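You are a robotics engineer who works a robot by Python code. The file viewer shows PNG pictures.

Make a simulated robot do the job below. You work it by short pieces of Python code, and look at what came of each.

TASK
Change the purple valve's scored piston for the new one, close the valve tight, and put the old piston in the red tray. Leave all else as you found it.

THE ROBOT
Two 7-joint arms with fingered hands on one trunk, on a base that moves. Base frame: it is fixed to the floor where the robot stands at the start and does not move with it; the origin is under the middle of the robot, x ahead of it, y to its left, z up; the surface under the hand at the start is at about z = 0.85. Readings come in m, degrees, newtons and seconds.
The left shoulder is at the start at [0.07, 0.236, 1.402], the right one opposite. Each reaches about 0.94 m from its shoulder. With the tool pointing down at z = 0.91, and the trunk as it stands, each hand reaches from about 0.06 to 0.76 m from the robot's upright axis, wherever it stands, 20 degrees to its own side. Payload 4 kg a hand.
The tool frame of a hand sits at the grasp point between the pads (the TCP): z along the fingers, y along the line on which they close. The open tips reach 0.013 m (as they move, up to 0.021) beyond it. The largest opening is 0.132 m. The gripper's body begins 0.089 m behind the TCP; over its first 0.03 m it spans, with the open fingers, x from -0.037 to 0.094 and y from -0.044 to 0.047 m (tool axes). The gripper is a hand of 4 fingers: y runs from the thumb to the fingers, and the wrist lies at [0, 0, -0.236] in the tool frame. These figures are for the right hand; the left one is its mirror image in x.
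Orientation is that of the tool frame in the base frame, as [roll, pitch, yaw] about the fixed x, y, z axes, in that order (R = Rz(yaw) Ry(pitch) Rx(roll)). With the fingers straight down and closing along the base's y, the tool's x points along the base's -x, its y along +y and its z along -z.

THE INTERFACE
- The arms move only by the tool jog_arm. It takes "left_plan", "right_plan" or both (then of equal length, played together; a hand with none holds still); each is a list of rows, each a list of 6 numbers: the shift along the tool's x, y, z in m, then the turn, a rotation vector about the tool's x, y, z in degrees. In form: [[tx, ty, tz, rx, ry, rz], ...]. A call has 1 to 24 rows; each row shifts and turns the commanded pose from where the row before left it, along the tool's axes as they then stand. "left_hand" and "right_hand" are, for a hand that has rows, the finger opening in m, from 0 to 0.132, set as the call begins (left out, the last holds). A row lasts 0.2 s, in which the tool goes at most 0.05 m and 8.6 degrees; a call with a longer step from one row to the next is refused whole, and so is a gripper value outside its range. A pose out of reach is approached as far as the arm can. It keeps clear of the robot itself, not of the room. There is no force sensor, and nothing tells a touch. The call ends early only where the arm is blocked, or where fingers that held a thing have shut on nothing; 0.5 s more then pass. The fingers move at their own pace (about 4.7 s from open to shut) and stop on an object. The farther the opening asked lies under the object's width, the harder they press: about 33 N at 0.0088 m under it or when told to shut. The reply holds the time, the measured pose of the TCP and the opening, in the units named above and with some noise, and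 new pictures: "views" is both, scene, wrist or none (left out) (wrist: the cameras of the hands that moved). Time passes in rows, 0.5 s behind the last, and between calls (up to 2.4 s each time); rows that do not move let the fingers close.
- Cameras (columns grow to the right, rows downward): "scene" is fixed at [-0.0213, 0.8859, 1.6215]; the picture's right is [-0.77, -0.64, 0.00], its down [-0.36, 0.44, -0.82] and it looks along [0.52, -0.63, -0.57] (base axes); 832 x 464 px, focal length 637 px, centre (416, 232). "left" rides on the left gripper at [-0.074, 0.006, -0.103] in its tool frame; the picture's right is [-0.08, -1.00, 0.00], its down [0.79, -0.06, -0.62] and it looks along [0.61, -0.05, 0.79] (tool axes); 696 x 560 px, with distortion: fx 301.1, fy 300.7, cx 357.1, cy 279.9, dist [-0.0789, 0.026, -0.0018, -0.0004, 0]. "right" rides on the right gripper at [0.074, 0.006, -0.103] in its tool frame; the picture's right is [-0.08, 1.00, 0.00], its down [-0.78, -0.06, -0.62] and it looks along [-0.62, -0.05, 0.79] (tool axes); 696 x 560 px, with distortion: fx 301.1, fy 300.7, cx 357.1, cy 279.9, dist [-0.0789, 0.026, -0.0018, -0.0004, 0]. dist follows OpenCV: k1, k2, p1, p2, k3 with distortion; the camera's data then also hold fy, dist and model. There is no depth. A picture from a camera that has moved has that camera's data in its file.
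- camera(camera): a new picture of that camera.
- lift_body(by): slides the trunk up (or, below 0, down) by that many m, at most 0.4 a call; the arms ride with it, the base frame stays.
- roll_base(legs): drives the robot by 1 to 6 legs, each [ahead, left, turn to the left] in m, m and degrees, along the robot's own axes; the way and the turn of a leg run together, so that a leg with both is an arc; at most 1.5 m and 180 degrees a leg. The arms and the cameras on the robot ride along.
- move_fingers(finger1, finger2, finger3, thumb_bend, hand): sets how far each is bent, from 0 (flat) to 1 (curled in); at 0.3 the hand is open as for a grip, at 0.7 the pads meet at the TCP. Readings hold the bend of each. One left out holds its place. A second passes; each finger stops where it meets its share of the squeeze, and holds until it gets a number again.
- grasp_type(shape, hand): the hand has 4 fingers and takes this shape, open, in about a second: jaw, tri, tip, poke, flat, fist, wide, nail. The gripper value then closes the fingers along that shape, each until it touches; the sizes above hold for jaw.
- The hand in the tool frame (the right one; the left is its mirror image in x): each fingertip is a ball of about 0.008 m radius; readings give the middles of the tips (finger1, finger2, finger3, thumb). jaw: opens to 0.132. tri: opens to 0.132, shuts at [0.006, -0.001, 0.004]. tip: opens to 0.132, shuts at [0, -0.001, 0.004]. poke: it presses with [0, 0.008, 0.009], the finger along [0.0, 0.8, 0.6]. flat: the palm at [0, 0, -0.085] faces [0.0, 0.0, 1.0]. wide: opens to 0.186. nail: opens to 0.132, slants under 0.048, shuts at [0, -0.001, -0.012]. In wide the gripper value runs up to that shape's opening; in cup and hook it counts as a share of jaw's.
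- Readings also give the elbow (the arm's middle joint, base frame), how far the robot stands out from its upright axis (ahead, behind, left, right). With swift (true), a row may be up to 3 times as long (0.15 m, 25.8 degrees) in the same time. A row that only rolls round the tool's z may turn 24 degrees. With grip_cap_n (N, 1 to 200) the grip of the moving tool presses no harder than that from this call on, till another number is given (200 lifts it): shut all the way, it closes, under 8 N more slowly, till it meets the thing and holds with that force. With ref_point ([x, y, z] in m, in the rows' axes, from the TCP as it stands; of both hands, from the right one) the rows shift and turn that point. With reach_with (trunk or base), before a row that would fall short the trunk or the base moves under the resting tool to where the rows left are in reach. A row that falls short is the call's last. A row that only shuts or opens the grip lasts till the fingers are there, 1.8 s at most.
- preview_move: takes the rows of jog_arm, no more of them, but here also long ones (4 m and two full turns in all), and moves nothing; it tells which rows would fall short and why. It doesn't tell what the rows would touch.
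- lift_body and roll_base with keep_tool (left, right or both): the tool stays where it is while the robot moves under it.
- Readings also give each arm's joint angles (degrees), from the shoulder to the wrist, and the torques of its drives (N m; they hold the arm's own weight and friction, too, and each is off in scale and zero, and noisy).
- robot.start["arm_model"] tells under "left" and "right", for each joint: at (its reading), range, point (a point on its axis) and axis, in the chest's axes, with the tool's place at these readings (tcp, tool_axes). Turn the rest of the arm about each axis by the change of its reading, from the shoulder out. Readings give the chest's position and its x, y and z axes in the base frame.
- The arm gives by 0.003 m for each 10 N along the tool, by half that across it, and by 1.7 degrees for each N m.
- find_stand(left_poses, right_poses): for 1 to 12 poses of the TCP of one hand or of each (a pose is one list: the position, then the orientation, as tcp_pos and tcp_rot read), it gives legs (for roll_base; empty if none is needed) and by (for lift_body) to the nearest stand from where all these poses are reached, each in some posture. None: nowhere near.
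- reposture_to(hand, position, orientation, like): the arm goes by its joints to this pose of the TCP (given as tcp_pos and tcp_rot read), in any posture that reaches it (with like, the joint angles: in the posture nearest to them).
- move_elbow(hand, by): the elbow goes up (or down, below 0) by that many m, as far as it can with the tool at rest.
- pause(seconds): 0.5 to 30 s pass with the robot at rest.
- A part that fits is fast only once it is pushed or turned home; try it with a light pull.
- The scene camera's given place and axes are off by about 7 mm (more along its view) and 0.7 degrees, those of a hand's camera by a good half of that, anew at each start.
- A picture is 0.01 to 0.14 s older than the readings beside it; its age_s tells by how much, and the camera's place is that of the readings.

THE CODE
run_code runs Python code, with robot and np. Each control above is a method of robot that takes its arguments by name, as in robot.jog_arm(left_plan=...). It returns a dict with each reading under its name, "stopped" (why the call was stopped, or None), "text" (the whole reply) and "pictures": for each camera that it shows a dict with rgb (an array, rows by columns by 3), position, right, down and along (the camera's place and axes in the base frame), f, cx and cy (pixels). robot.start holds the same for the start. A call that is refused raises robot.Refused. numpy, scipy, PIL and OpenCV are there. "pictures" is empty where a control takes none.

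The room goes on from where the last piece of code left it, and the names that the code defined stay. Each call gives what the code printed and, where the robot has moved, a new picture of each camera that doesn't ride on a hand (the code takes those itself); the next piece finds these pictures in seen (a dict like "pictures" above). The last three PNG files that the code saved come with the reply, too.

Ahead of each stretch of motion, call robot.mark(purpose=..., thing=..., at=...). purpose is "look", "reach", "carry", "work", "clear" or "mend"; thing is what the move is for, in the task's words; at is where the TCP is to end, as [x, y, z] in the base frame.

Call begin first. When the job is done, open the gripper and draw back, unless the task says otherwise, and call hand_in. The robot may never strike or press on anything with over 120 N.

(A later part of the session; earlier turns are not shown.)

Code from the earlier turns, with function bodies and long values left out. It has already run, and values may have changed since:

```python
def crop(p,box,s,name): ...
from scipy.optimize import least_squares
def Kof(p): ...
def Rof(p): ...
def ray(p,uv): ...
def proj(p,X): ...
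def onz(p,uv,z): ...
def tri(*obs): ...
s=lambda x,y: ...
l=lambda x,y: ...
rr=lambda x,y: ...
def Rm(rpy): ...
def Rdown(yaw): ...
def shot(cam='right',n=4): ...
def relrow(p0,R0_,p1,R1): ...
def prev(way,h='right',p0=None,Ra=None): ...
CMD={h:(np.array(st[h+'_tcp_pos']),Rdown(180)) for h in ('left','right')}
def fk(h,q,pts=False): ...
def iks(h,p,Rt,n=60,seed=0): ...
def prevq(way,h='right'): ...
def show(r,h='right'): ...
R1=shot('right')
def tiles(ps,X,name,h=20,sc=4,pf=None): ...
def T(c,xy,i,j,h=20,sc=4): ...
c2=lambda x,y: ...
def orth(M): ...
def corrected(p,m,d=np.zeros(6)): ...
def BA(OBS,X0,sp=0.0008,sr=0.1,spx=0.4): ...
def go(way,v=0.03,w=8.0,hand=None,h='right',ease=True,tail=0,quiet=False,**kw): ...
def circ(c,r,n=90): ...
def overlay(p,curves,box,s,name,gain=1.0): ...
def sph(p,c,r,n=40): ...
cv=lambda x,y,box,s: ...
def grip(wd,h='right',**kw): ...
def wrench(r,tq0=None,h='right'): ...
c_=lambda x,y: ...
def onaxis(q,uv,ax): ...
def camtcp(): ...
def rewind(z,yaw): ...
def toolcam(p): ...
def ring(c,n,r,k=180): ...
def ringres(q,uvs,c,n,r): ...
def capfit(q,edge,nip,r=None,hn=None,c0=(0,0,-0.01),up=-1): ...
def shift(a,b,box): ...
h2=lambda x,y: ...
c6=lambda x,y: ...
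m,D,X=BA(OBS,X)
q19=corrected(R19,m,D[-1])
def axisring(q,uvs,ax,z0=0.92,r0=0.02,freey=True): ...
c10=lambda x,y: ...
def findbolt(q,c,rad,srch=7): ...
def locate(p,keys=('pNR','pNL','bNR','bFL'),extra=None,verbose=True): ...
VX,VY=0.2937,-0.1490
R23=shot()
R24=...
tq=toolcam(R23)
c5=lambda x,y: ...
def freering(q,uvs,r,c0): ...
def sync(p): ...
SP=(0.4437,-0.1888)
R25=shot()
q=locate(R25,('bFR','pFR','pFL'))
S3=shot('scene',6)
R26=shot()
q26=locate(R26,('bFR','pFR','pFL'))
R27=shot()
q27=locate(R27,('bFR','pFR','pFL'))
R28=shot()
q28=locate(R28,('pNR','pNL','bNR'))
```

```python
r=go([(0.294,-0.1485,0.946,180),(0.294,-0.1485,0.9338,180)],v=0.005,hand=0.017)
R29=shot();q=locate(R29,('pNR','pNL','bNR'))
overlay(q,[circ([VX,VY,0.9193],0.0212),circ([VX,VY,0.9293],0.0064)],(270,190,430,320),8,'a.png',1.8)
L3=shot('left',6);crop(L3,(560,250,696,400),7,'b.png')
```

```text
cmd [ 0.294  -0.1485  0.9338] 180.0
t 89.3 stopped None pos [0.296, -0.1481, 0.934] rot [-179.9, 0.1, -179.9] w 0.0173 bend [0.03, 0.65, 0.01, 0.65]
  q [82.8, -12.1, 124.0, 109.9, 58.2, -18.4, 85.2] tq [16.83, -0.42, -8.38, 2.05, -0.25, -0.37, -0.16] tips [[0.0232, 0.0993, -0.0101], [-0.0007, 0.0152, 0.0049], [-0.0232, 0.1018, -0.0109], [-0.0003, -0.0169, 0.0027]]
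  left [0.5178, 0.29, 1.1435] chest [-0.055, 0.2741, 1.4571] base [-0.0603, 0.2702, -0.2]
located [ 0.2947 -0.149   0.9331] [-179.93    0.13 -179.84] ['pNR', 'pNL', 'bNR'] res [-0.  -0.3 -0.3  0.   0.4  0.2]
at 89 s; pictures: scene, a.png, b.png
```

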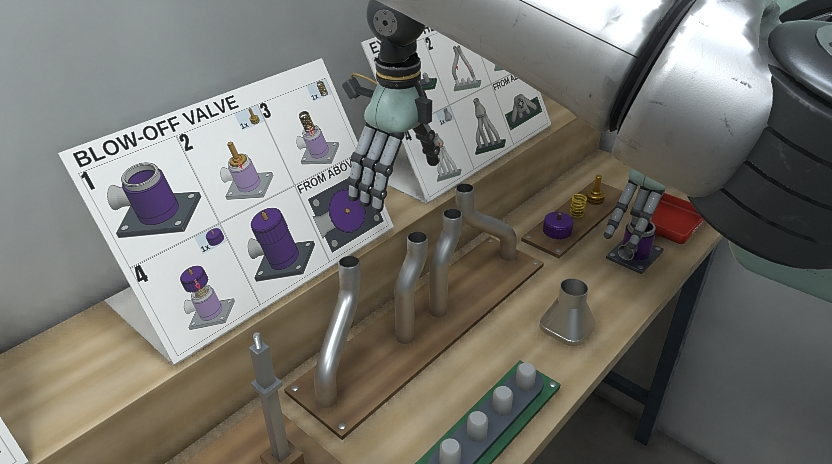

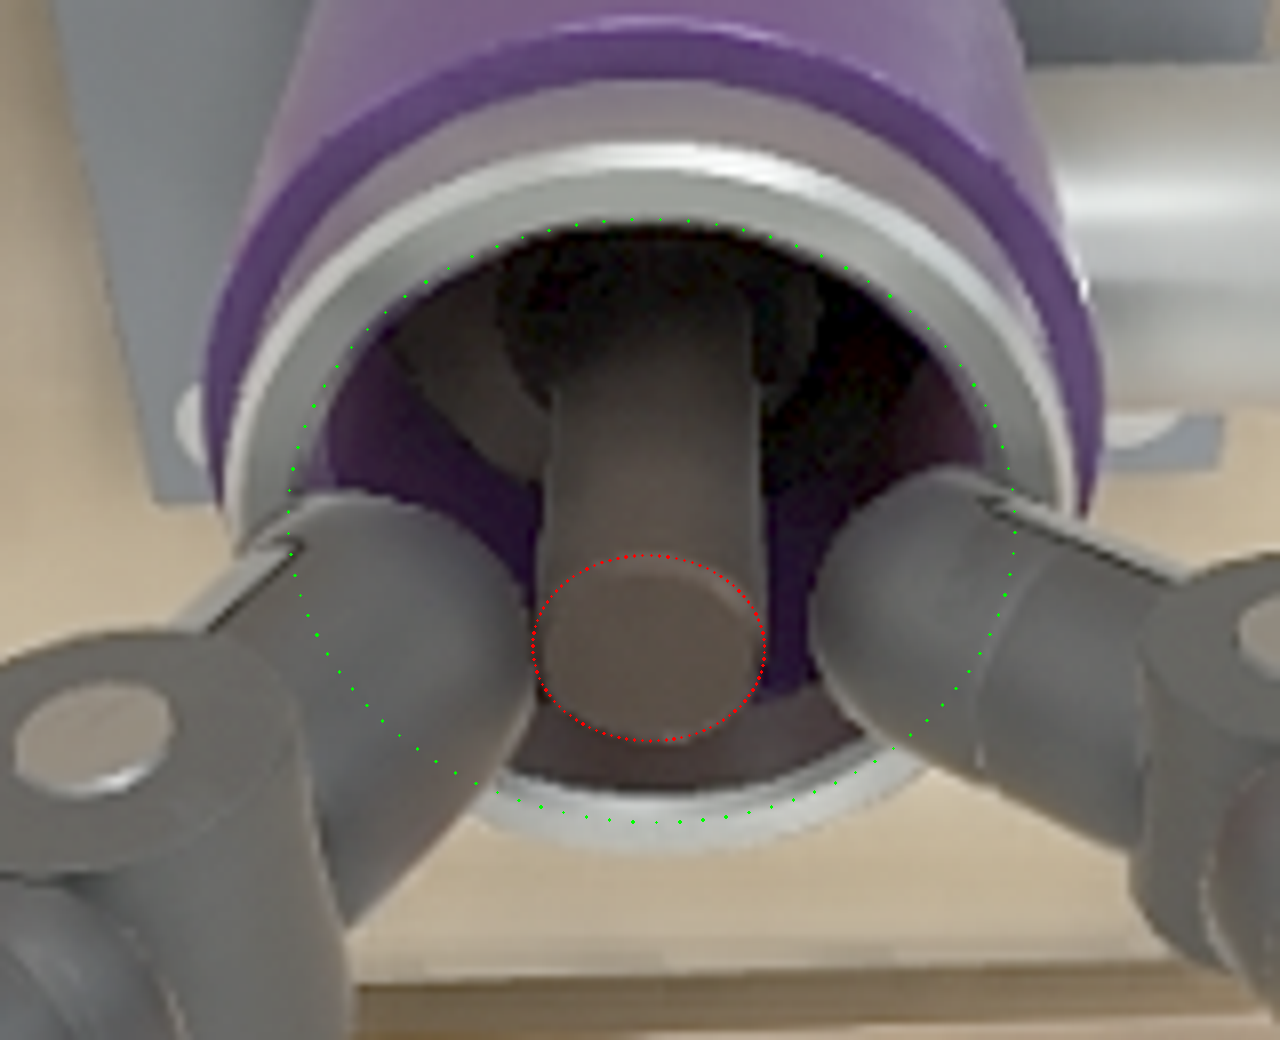

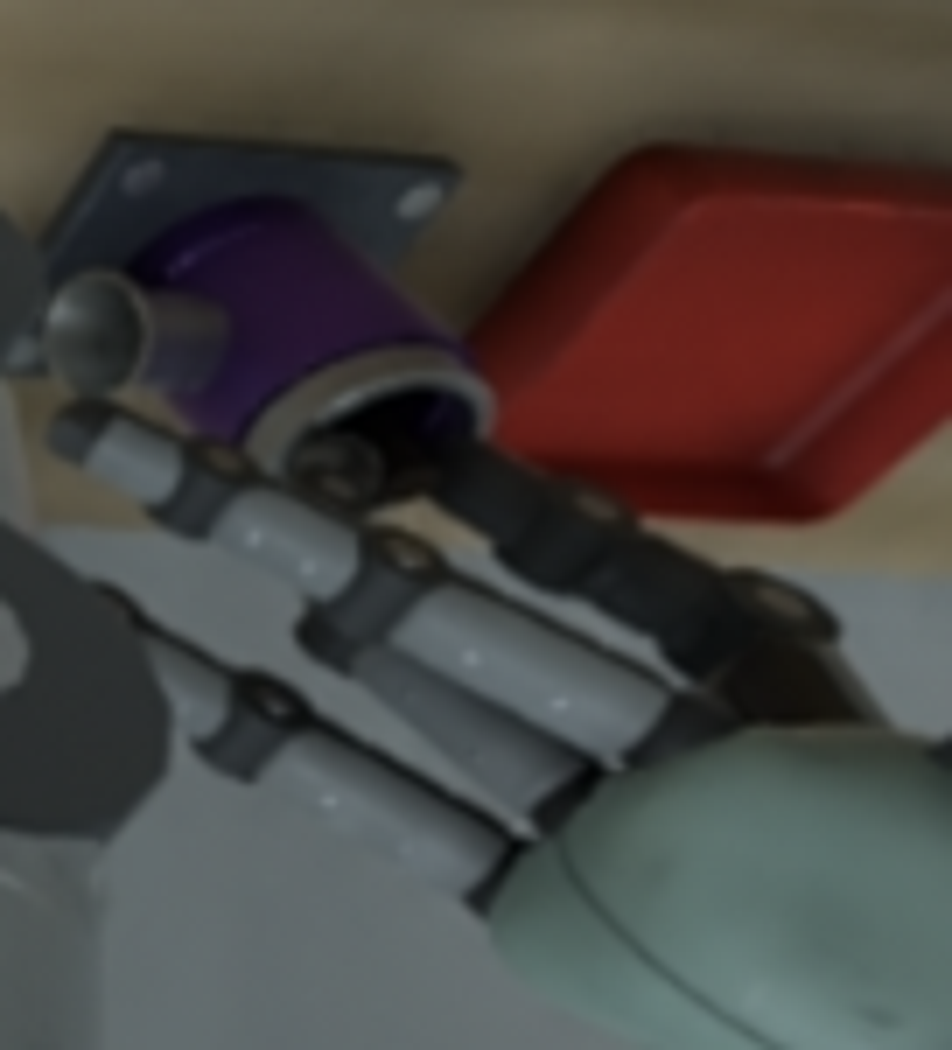

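```python
r=go([(0.2933,-0.1488,0.9315,180)],hand=0.0,grip_cap_n=8,tail=4)
R30=shot();q=locate(R30,('pNR','pNL','bNR'))
overlay(q,[circ([VX,VY,0.9193],0.0212),circ([VX,VY,0.9293],0.0064)],(270,190,430,320),8,'a.png',1.8)
```

```text
cmd [ 0.2933 -0.1488  0.9315] 180.0
t 90.8 stopped None pos [0.2948, -0.1488, 0.931] rot [-179.9, 0.0, -179.8] w 0.0111 bend [0.13, 0.67, 0.14, 0.67]
  q [82.5, -12.0, 124.2, 109.5, 58.0, -18.6, 85.3] tq [17.38, 0.36, -7.91, 2.31, -0.06, -0.05, -0.1] tips [[0.0228, 0.0914, -0.0032], [-0.0005, 0.013, 0.0049], [-0.0233, 0.0909, -0.0025], [0.0001, -0.014, 0.0031]]
  left [0.5178, 0.2896, 1.1435] chest [-0.0548, 0.2738, 1.4571] base [-0.0603, 0.2702, -0.2]
located [ 0.2942 -0.1494  0.9302] [ 179.98    0.09 -179.8 ] ['pNR', 'pNL', 'bNR'] res [-0.1 -0.2 -0.2 -0.   0.3  0.3]
at 91 s; pictures: scene, a.png
```

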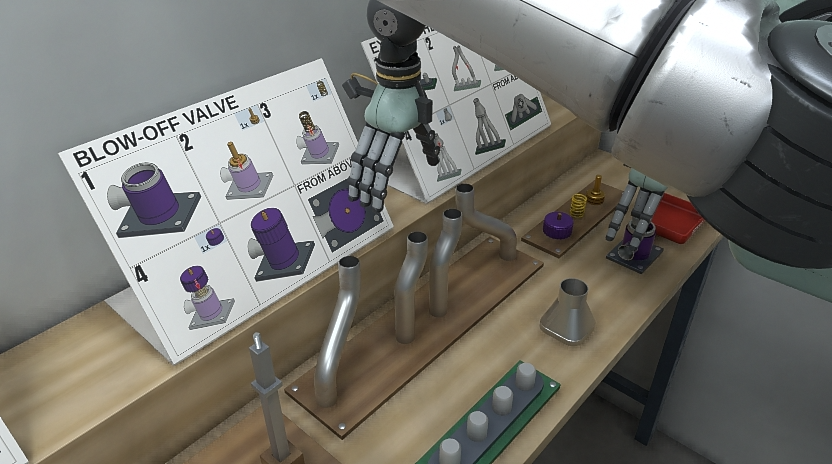

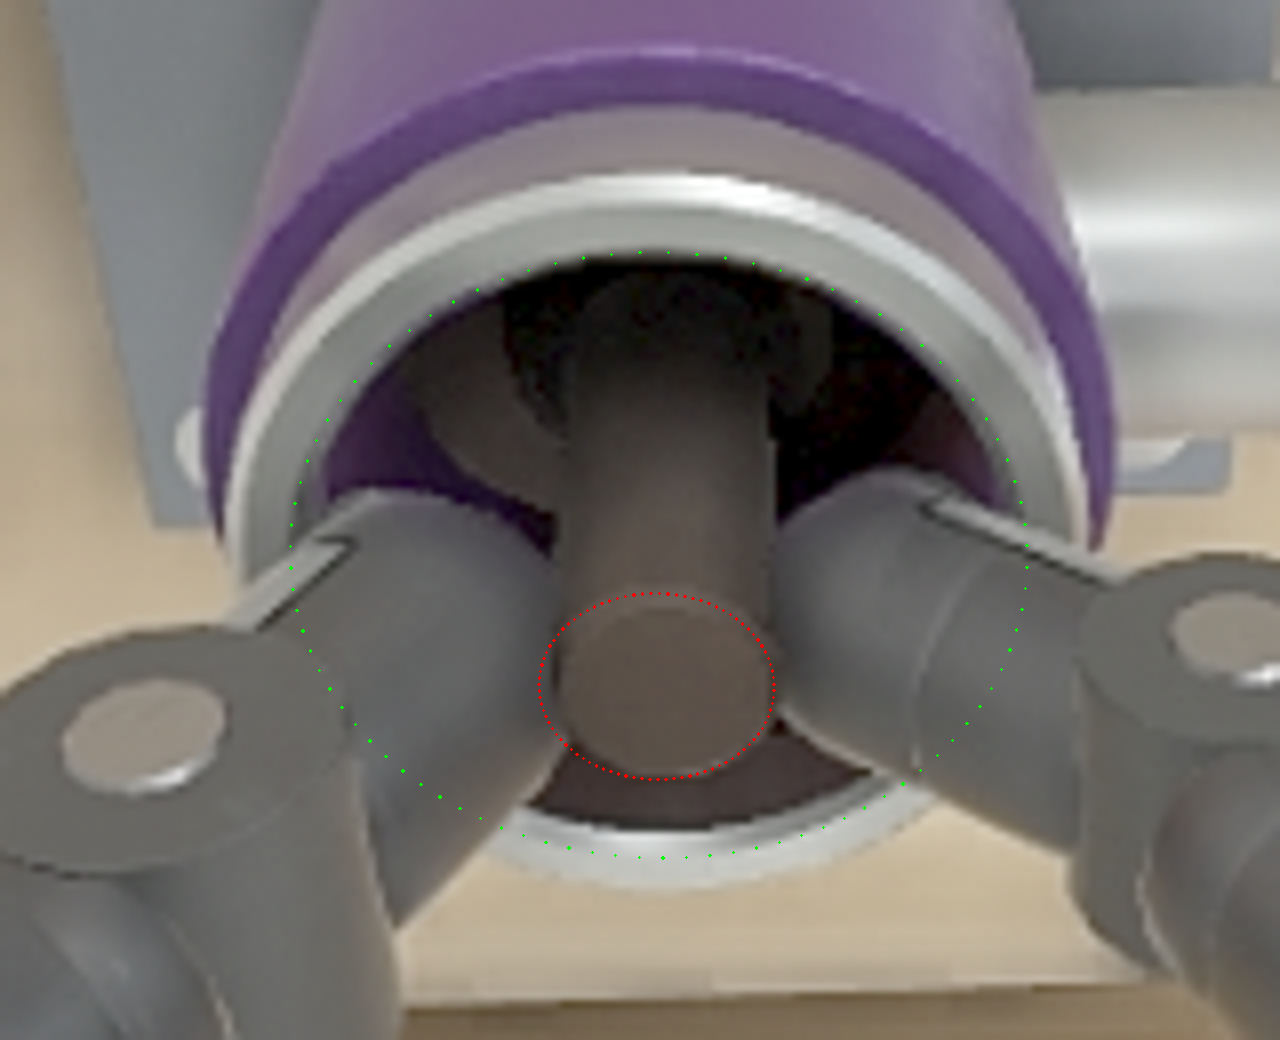

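```python
print([onz(q19,h2(*a),0.872) for a in [(5,240),(405,218),(490,508),(195,522)]])
q1=corrected(R1,m,D[1]);print([onz(q1,h2(*a),0.872) for a in [(686,64),(1000,52),(957,325),(700,335)]])
TR=(0.291,-0.283)
robot.mark(purpose='carry',thing="scored piston",at=[TR[0],TR[1],0.916])
r=go([(0.2933,-0.1488,0.946,180)],v=0.004,grip_cap_n=10)
R31=shot();q=locate(R31,('pNR','pNL','bNR'))
overlay(q,[circ([VX,VY,0.9193],0.0212),circ([VX,VY,0.9293+q['tcp'][2]-0.9302],0.0064)],(270,170,430,320),8,'a.png',1.8)
```

```text
[array([ 0.229 , -0.3605,  0.872 ]), array([ 0.2333, -0.2351,  0.872 ]), array([ 0.3357, -0.2396,  0.872 ]), array([ 0.333 , -0.3672,  0.872 ])]
[array([ 0.2284, -0.3635,  0.872 ]), array([ 0.2326, -0.2405,  0.872 ]), array([ 0.3388, -0.2412,  0.872 ]), array([ 0.3354, -0.3676,  0.872 ])]
cmd [ 0.2933 -0.1488  0.946 ] 180.0
t 92.3 stopped None pos [0.2942, -0.1487, 0.9445] rot [-179.9, 0.1, -179.8] w 0.0098 bend [0.25, 0.68, 0.25, 0.67]
  q [84.0, -12.4, 123.3, 111.7, 59.3, -18.0, 83.7] tq [17.46, 0.42, -8.49, 2.56, -0.08, 0.01, -0.17] tips [[0.023, 0.0796, 0.003], [0.0005, 0.0113, 0.0048], [-0.0224, 0.0784, 0.0029], [0.0001, -0.014, 0.0031]]
  left [0.5179, 0.2895, 1.1435] chest [-0.0545, 0.2736, 1.4571] base [-0.0603, 0.2702, -0.2]
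located [ 0.2929 -0.1491  0.944 ] [-179.94    0.08 -179.83] ['pNR', 'pNL', 'bNR'] res [-0.2  0.  -0.1 -0.2  0.5  0.2]
at 92 s; pictures: scene, a.png
```

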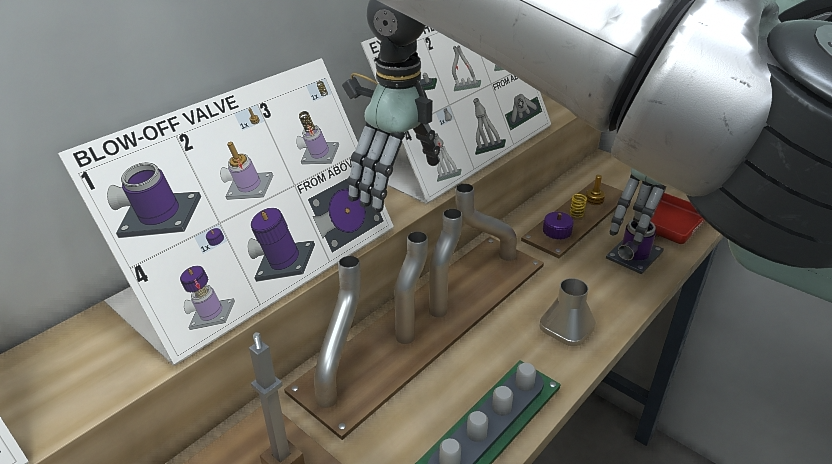

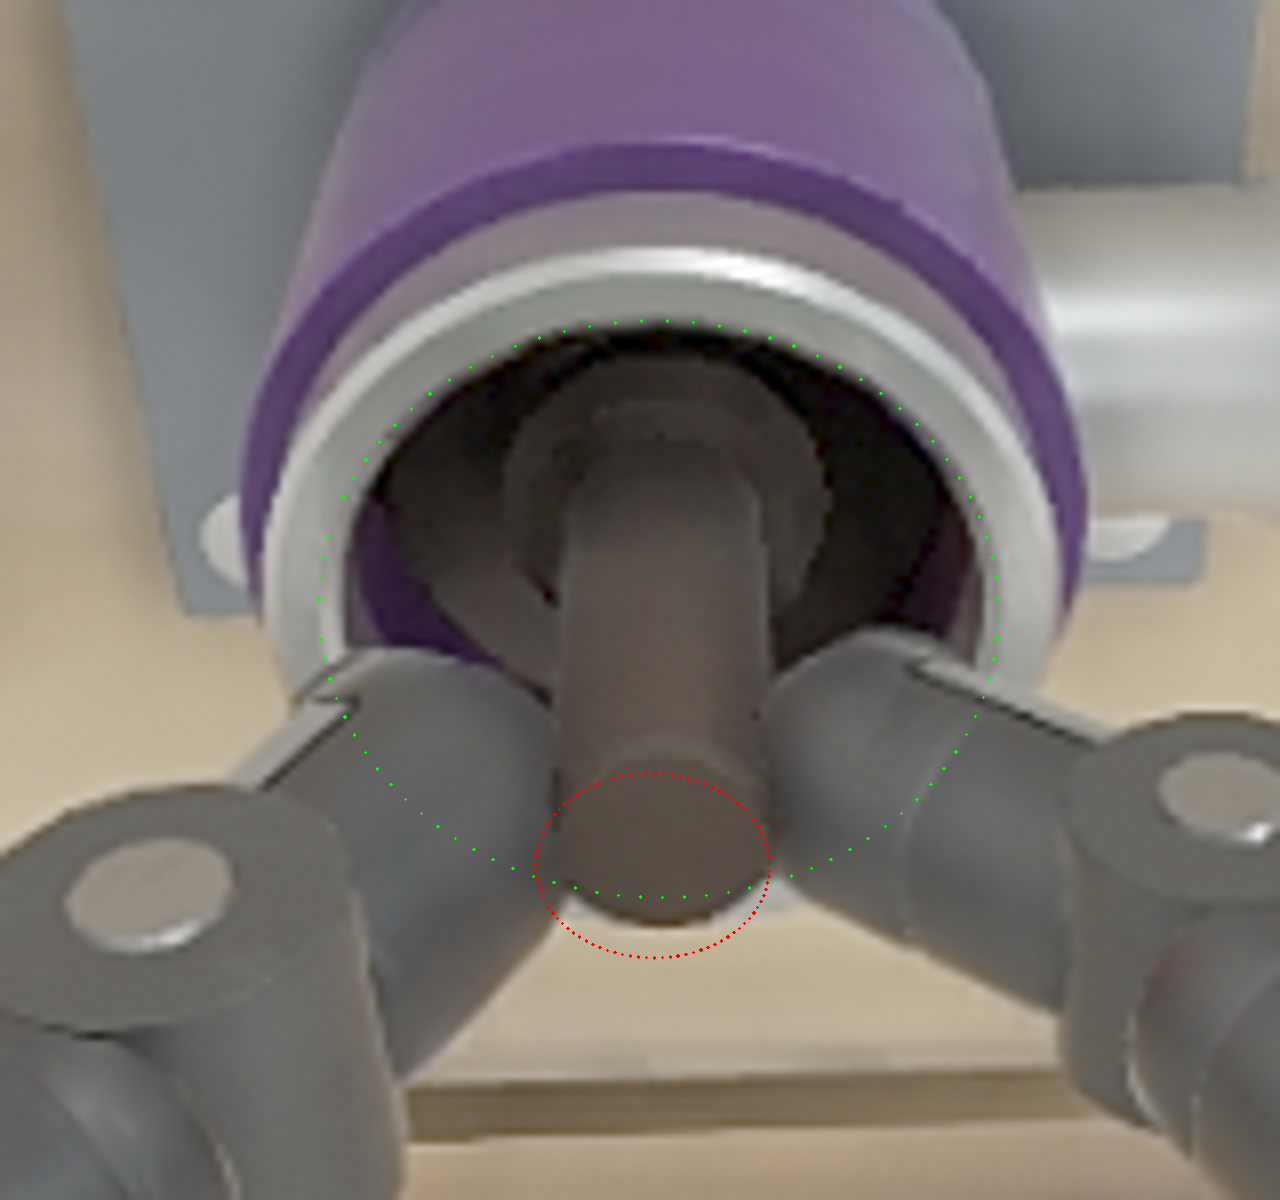

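```python
r=go([(0.2942,-0.1488,0.96,180),(0.2945,-0.1488,0.999,180)],v=0.006)
R32=shot();q=locate(R32,('pNR','pNL','bNR'))
overlay(q,[circ([VX,VY,0.9193],0.0212),circ([q['tcp'][0],q['tcp'][1],q['tcp'][2]-0.0435],0.0197),circ([q['tcp'][0],q['tcp'][1],q['tcp'][2]-0.062],0.0197)],(270,150,430,320),7,'a.png',1.8)
S3=shot('scene',6);crop(S3,(590,160,700,280),8,'c.png')
```

```text
cmd [ 0.2945 -0.1488  0.999 ] 180.0
t 94.8 stopped None pos [0.2946, -0.1495, 0.9985] rot [-179.9, 0.1, -179.8] w 0.0088 bend [0.27, 0.68, 0.26, 0.67]
  q [89.7, -13.9, 119.3, 118.0, 63.8, -13.9, 78.8] tq [17.12, 0.13, -9.04, 1.92, -0.11, -0.01, -0.11] tips [[0.023, 0.0773, 0.0039], [0.0005, 0.0113, 0.0048], [-0.0233, 0.0779, 0.0042], [0.0002, -0.0133, 0.0028]]
  left [0.5178, 0.2896, 1.1435] chest [-0.0547, 0.2738, 1.4571] base [-0.0603, 0.2702, -0.2]
located [ 0.2932 -0.1488  0.9967] [-179.95    0.08 -179.83] ['pNR', 'pNL', 'bNR'] res [ 0.1 -0.2 -0.3 -0.1  0.4  0.3]
at 95 s; pictures: scene, a.png, c.png
```

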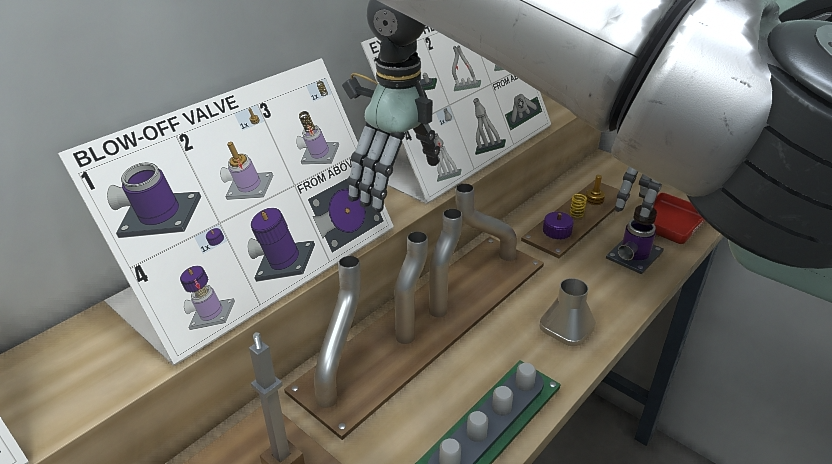

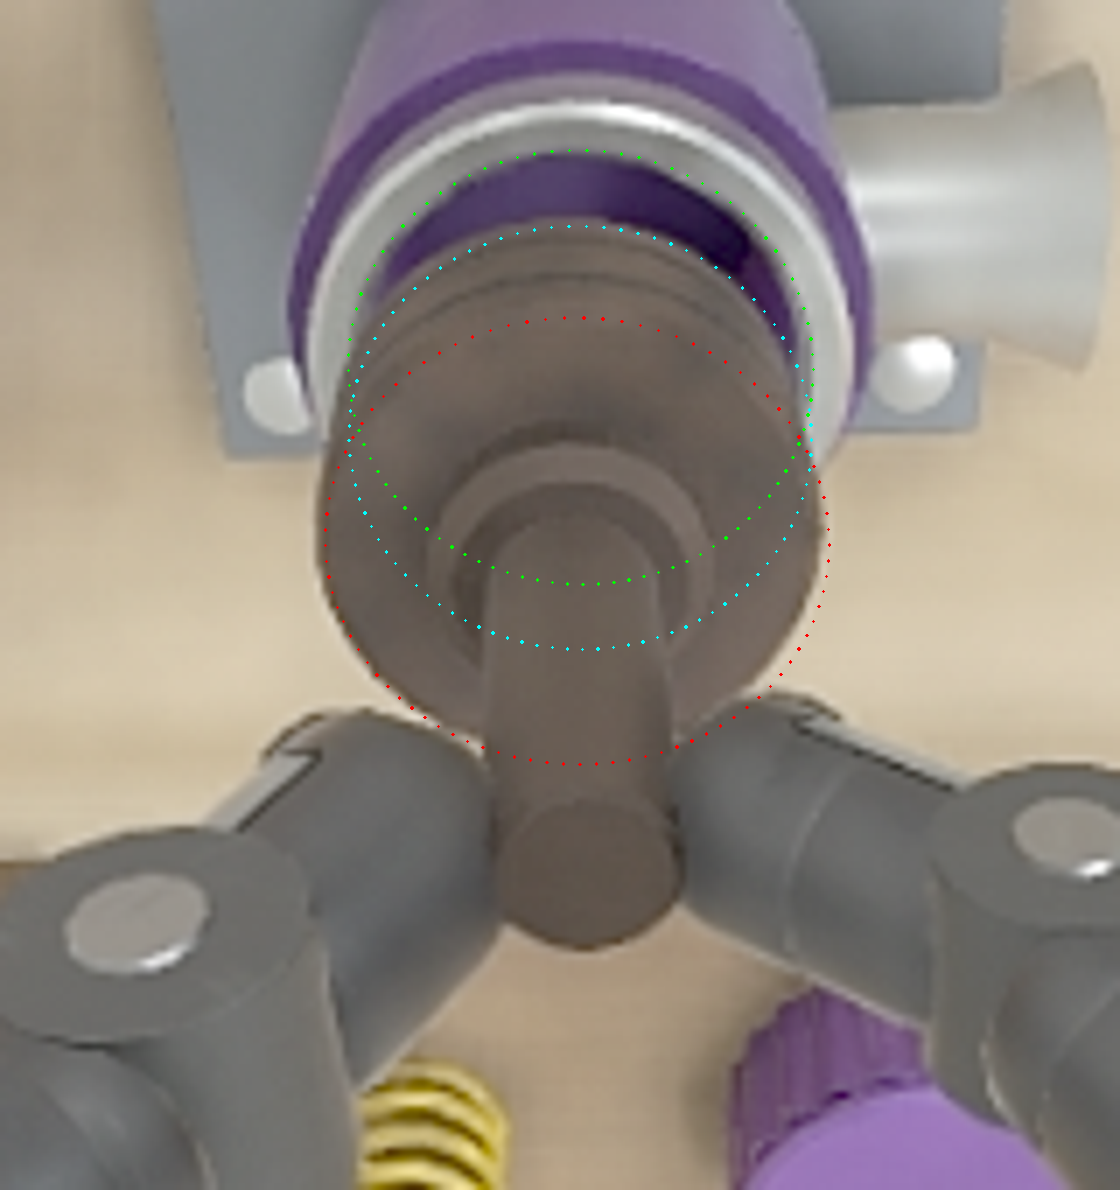

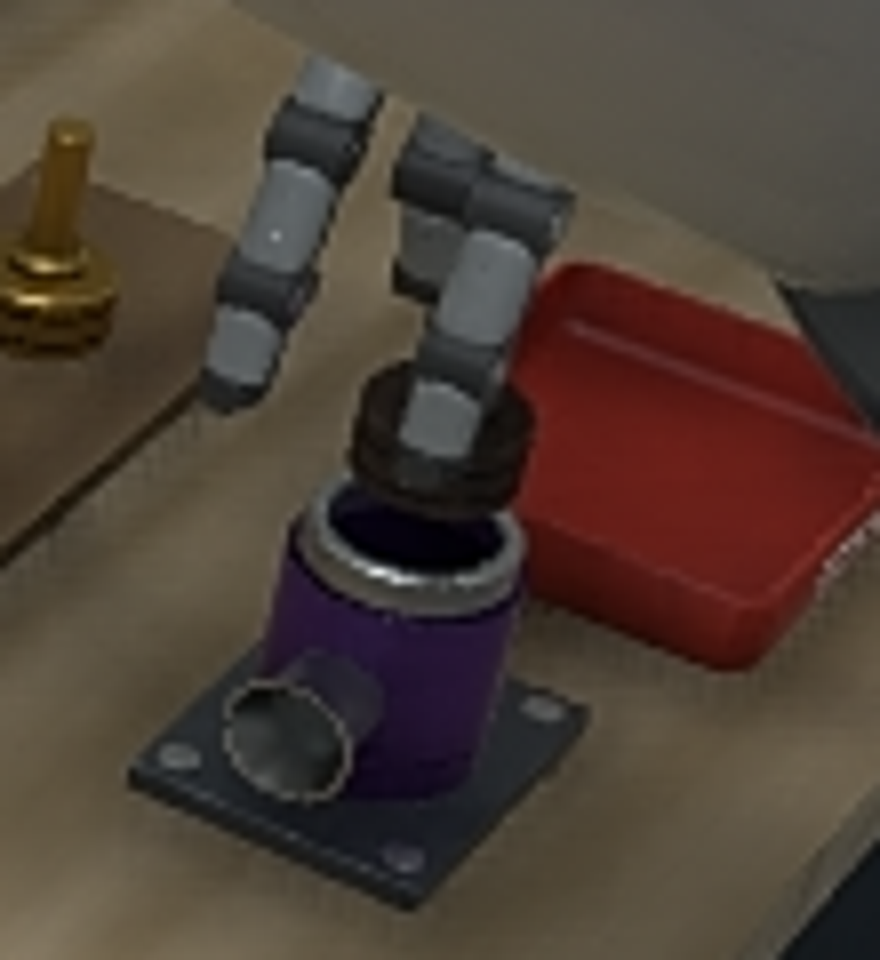

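```python
TR=(0.284,-0.302)
robot.mark(purpose='carry',thing="scored piston",at=[TR[0],TR[1],0.916])
r=go([(0.291,-0.2,1.0,180),(0.286,-0.27,0.98,180),(TR[0],TR[1],0.955,180),(TR[0],TR[1],0.928,180)],v=0.014)
R33=shot();q33=locate(R33,('pNR','pFR','bNR'));q=q33
overlay(q,[circ([q['tcp'][0],q['tcp'][1],q['tcp'][2]-0.0435],0.0197),circ([q['tcp'][0],q['tcp'][1],q['tcp'][2]-0.062],0.0197)],(0,0,696,560),2,'a.png',1.3)
overlay(q,[circ([q['tcp'][0],q['tcp'][1],q['tcp'][2]-0.0435],0.0197),circ([q['tcp'][0],q['tcp'][1],q['tcp'][2]-0.062],0.0197)],(270,150,430,320),7,'b.png',1.8)
```

```text
cmd [ 0.284 -0.302  0.928] 180.0
t 98.0 stopped None pos [0.285, -0.3024, 0.9267] rot [180.0, 0.0, -179.8] w 0.0088 bend [0.27, 0.68, 0.26, 0.67]
  q [78.9, 12.0, 120.4, 89.0, 61.8, -10.6, 78.5] tq [16.85, 1.06, -9.01, 1.45, -0.15, -0.2, -0.1] tips [[0.023, 0.0773, 0.0039], [0.0005, 0.0113, 0.0048], [-0.0233, 0.0779, 0.0042], [0.0002, -0.0133, 0.0028]]
  left [0.518, 0.2893, 1.1434] chest [-0.0541, 0.2726, 1.4577] base [-0.0603, 0.2702, -0.2]
located [ 0.2834 -0.3024  0.9265] [ 179.95    0.03 -179.84] ['pNR', 'pFR', 'bNR'] res [ 0.  -0.2 -0.  -0.1  0.1  0.2]
at 98 s; pictures: scene, a.png, b.png
```

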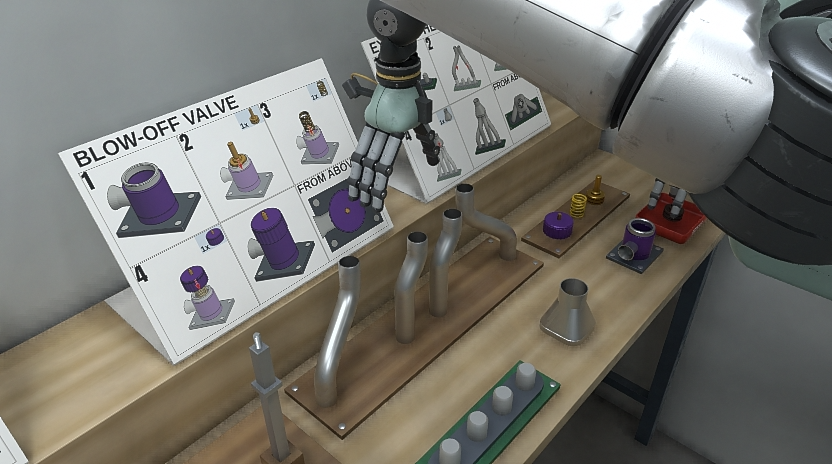

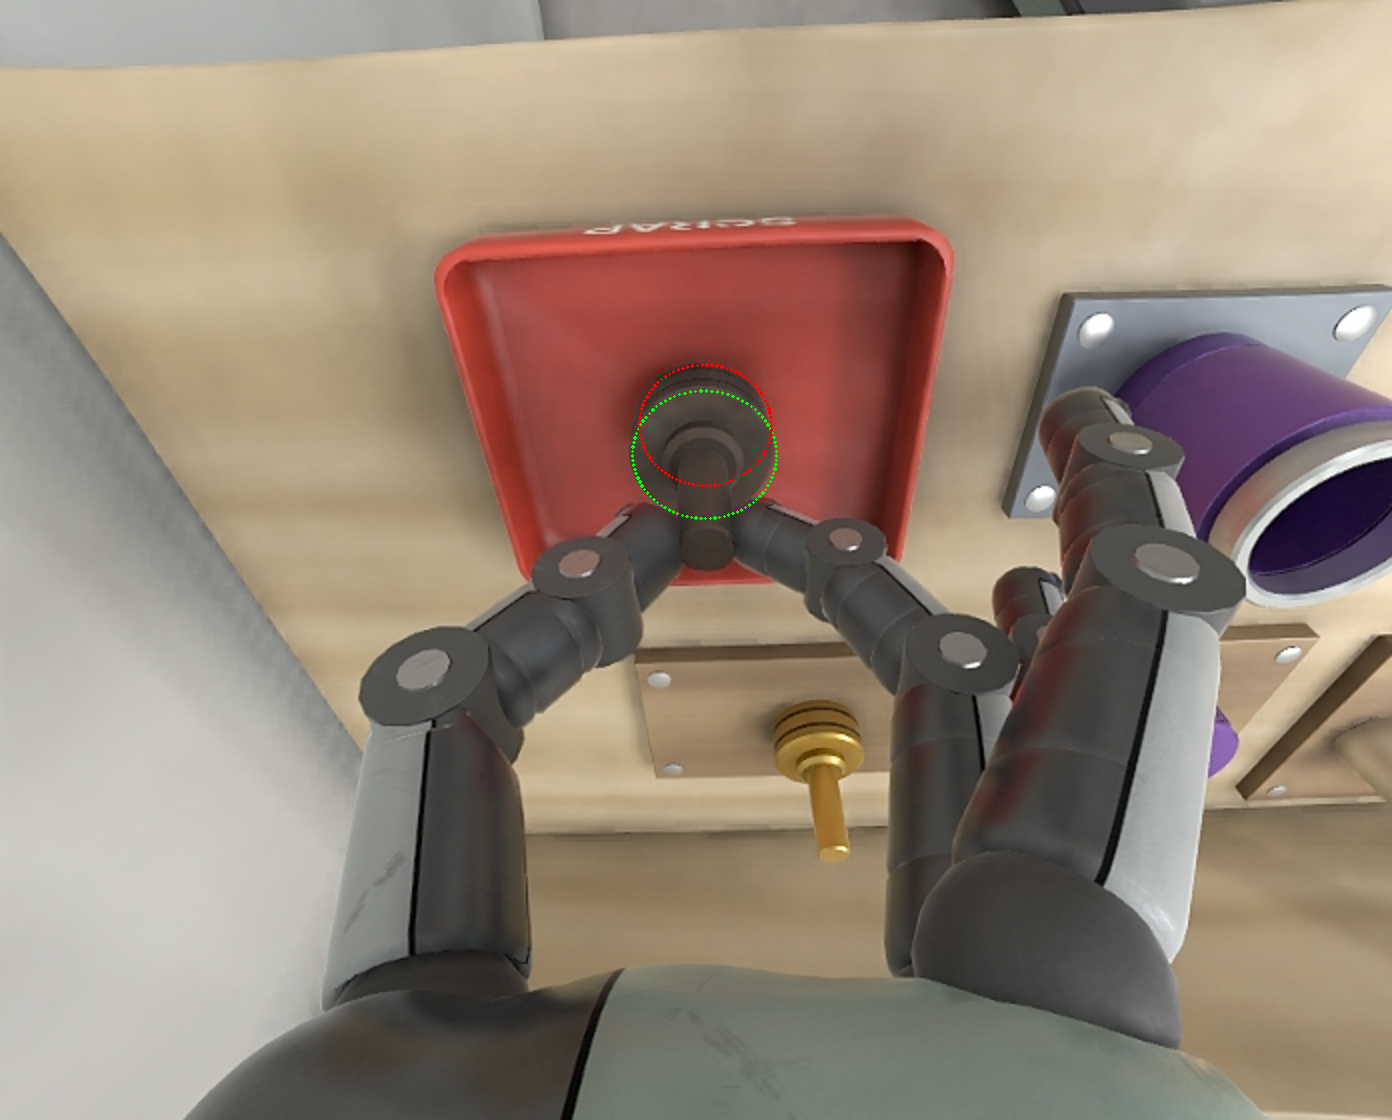

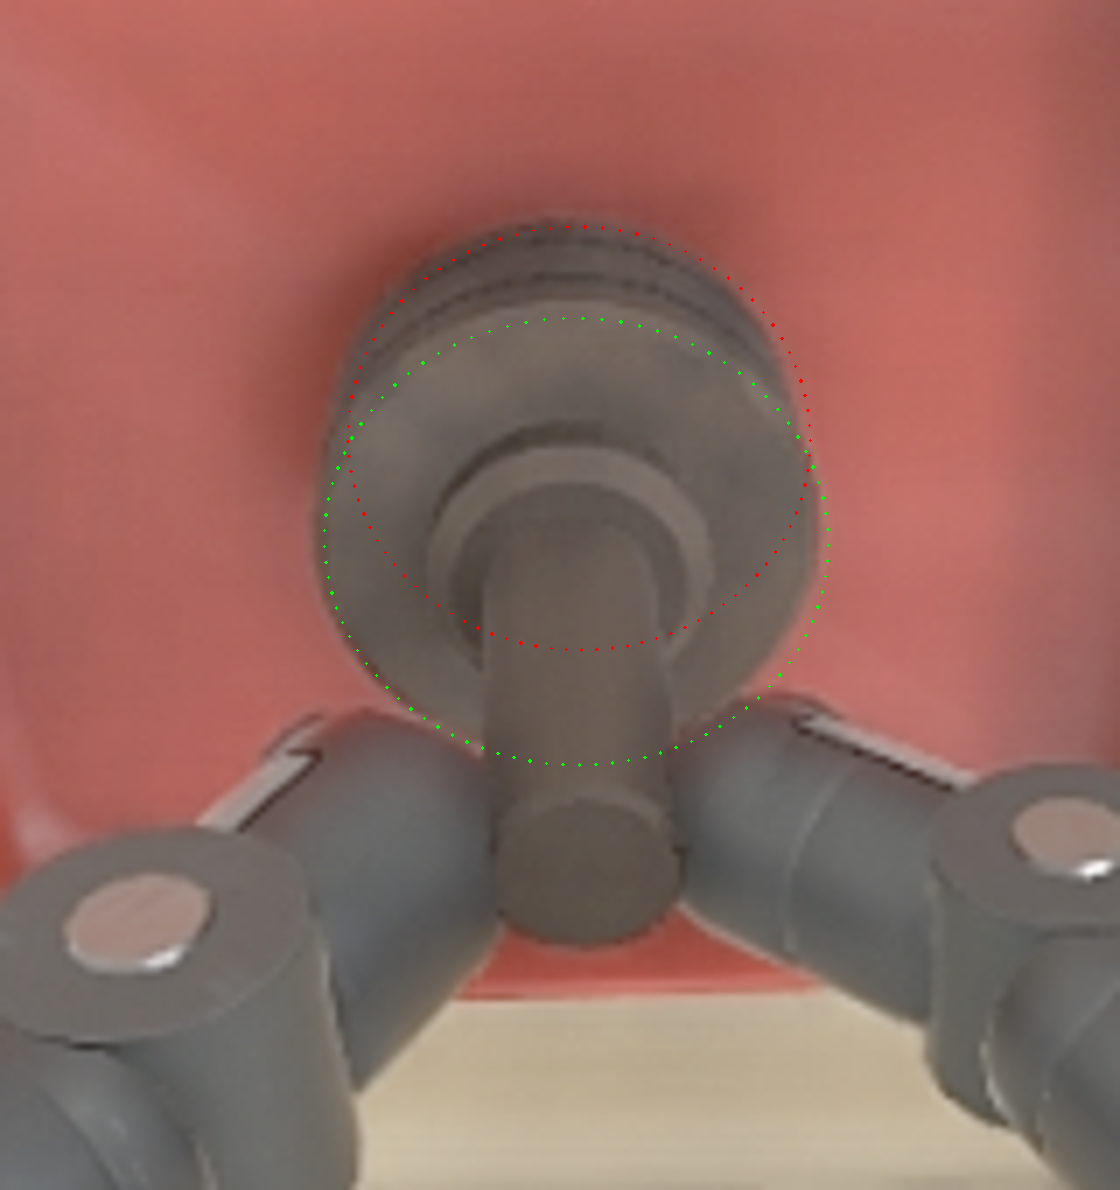

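```python
r=go([(TR[0],TR[1],0.9165,180)],v=0.004)
R34=shot();q=locate(R34,('pNR','pFR','bNR'))
overlay(q,[circ([q['tcp'][0],q['tcp'][1],q['tcp'][2]-0.0435],0.0197),circ([q['tcp'][0],q['tcp'][1],q['tcp'][2]-0.062],0.0197)],(270,150,430,320),7,'b.png',1.8)
```

```text
cmd [ 0.284  -0.302   0.9165] 180.0
t 99.2 stopped None pos [0.2846, -0.3032, 0.916] rot [-179.9, 0.1, -179.8] w 0.0088 bend [0.27, 0.68, 0.26, 0.67]
  q [77.8, 12.4, 121.4, 87.4, 60.8, -11.0, 79.5] tq [16.53, 2.14, -8.89, 1.43, 0.12, 0.03, -0.13] tips [[0.023, 0.0773, 0.0039], [0.0005, 0.0113, 0.0048], [-0.0233, 0.0779, 0.0042], [0.0002, -0.0133, 0.0028]]
  left [0.5178, 0.2894, 1.1435] chest [-0.0543, 0.2728, 1.4578] base [-0.0603, 0.2702, -0.2]
located [ 0.2836 -0.3016  0.9161] [ 179.92    0.13 -179.82] ['pNR', 'pFR', 'bNR'] res [-3.3  0.3  5.1  0.2 -1.2 -0.6]
at 99 s; pictures: scene, b.png
```

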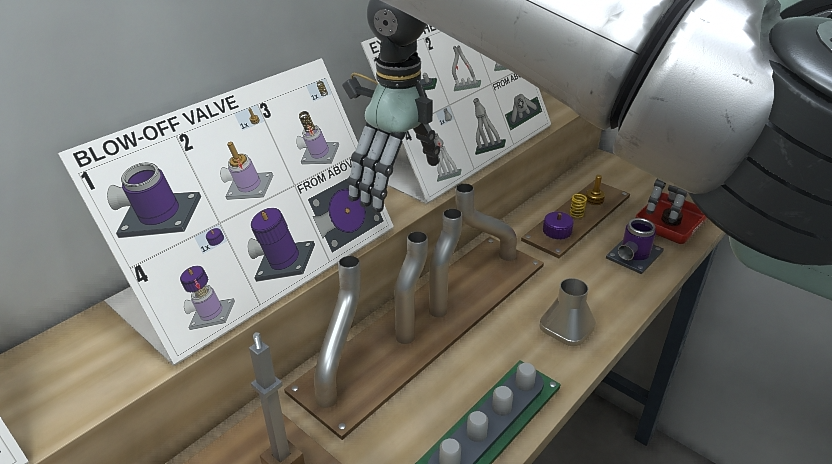

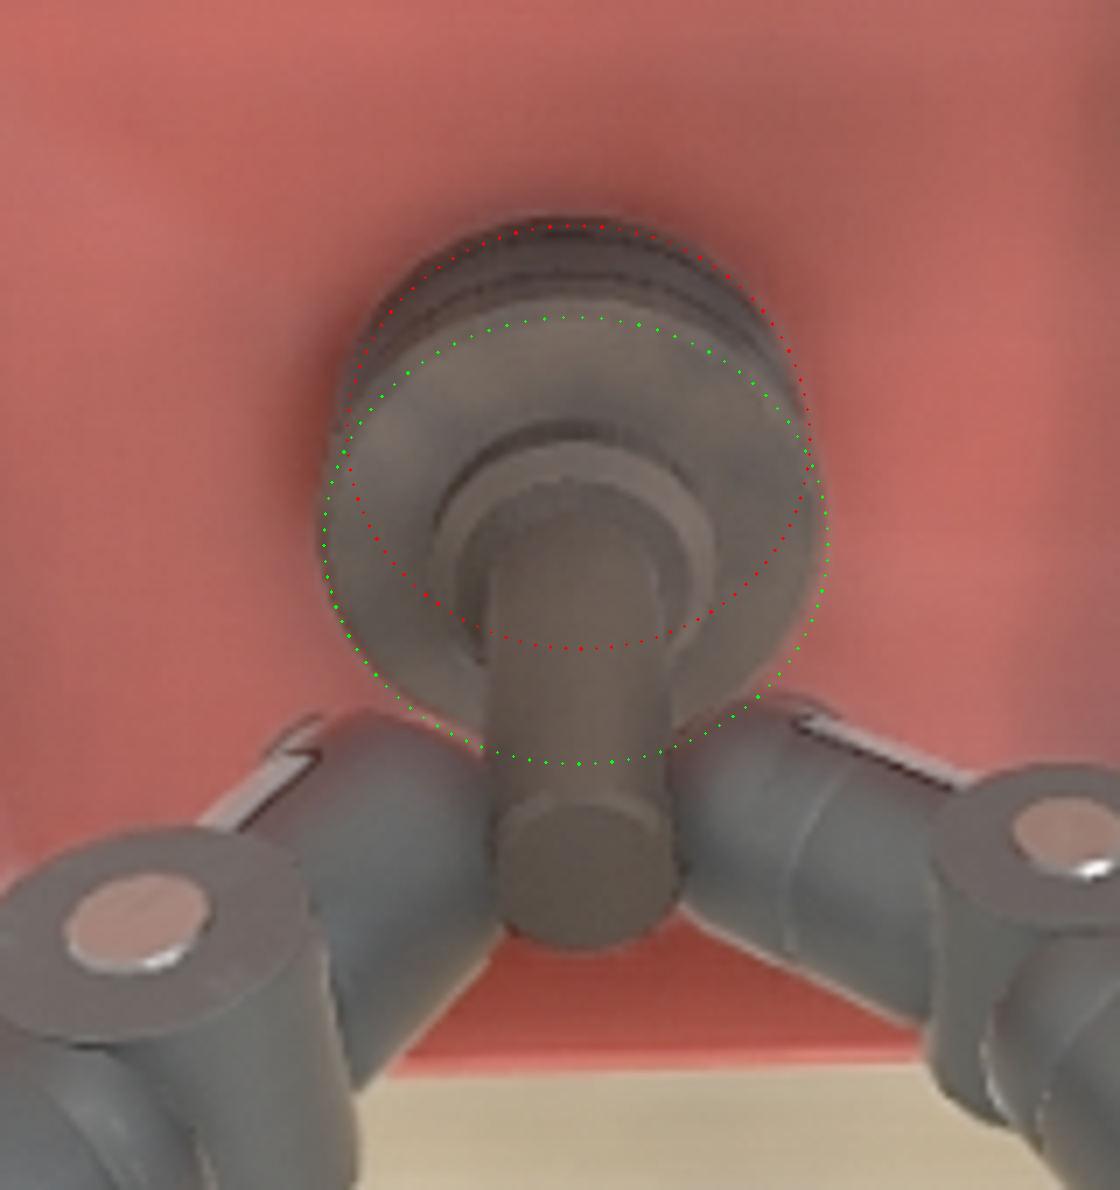

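```python
robot.mark(purpose='clear',thing="scored piston",at=[TR[0],TR[1],0.945])
r=grip(0.028)
R35=shot();overlay(R35,[],(270,150,430,320),6,'b.png',1.8)
r=go([(TR[0],TR[1],0.942,180)],v=0.013)
ST=X['stem']
robot.mark(purpose='reach',thing="new piston",at=[float(ST[0]),float(ST[1]),0.921])
r=go([(0.32,-0.293,0.956,180),(0.41,-0.271,0.956,180),(ST[0],ST[1],0.946,180)],v=0.022,hand=0.024)
R36=shot();q36=q=locate(R36,('bNR','bFR','pFR'))
overlay(q,[np.array(list(X.values())),circ(ST,0.0064),circ([ST[0],ST[1],0.8766],0.02)],(0,0,696,560),2,'a.png',1.3)
overlay(q,[circ(ST,0.0064),circ([ST[0],ST[1],0.8766],0.02)],(270,150,430,320),7,'c.png',1.3)
```

```text
t 100.9 stopped None pos [0.2846, -0.3026, 0.916] rot [-179.9, 0.1, -179.8] w 0.0273 bend [0.03, 0.61, 0.03, 0.61]
  q [77.7, 12.3, 121.4, 87.5, 60.8, -11.0, 79.5] tq [16.66, 2.04, -9.05, 1.32, -0.03, -0.11, -0.12] tips [[0.0233, 0.0997, -0.01], [-0.0002, 0.0222, 0.0064], [-0.0226, 0.1, -0.01], [0.0, -0.0243, 0.0035]]
  left [0.5179, 0.2893, 1.1435] chest [-0.0543, 0.2728, 1.4577] base [-0.0603, 0.2702, -0.2]
cmd [ 0.284 -0.302  0.942] 180.0
t 101.7 stopped None pos [0.2833, -0.3025, 0.9411] rot [-179.9, 0.0, -179.8] w 0.0275 bend [0.03, 0.61, 0.01, 0.61]
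  q [80.3, 11.5, 119.1, 91.1, 63.0, -10.2, 77.2] tq [16.07, 1.86, -8.99, 1.24, -0.06, -0.08, -0.09] tips [[0.0233, 0.0997, -0.01], [-0.0002, 0.0222, 0.0064], [-0.0232, 0.1023, -0.0121], [0.0, -0.0243, 0.0035]]
  left [0.5177, 0.2897, 1.1435] chest [-0.054, 0.272, 1.4576] base [-0.0603, 0.2702, -0.2]
cmd [ 0.4413 -0.2638  0.946 ] 180.0
t 104.0 stopped None pos [0.4413, -0.264, 0.9435] rot [180.0, 0.0, -179.9] w 0.0225 bend [0.02, 0.63, 0.01, 0.63]
  q [83.7, 7.9, 122.0, 69.2, 58.5, 4.4, 99.6] tq [21.11, -0.24, -8.38, -0.41, -0.08, -0.23, -0.22] tips [[0.0233, 0.0997, -0.01], [-0.0002, 0.0202, 0.0047], [-0.0232, 0.103, -0.013], [0.0002, -0.0223, 0.004]]
  left [0.5178, 0.2892, 1.1435] chest [-0.0531, 0.2707, 1.4574] base [-0.0603, 0.2702, -0.2]
located [ 0.4401 -0.2647  0.9437] [ 179.95   -0.08 -179.92] ['bNR', 'bFR'] res [ 0.1  0.1 -0.1 -0.2]
at 104 s; pictures: scene, b.png, a.png, c.png
```

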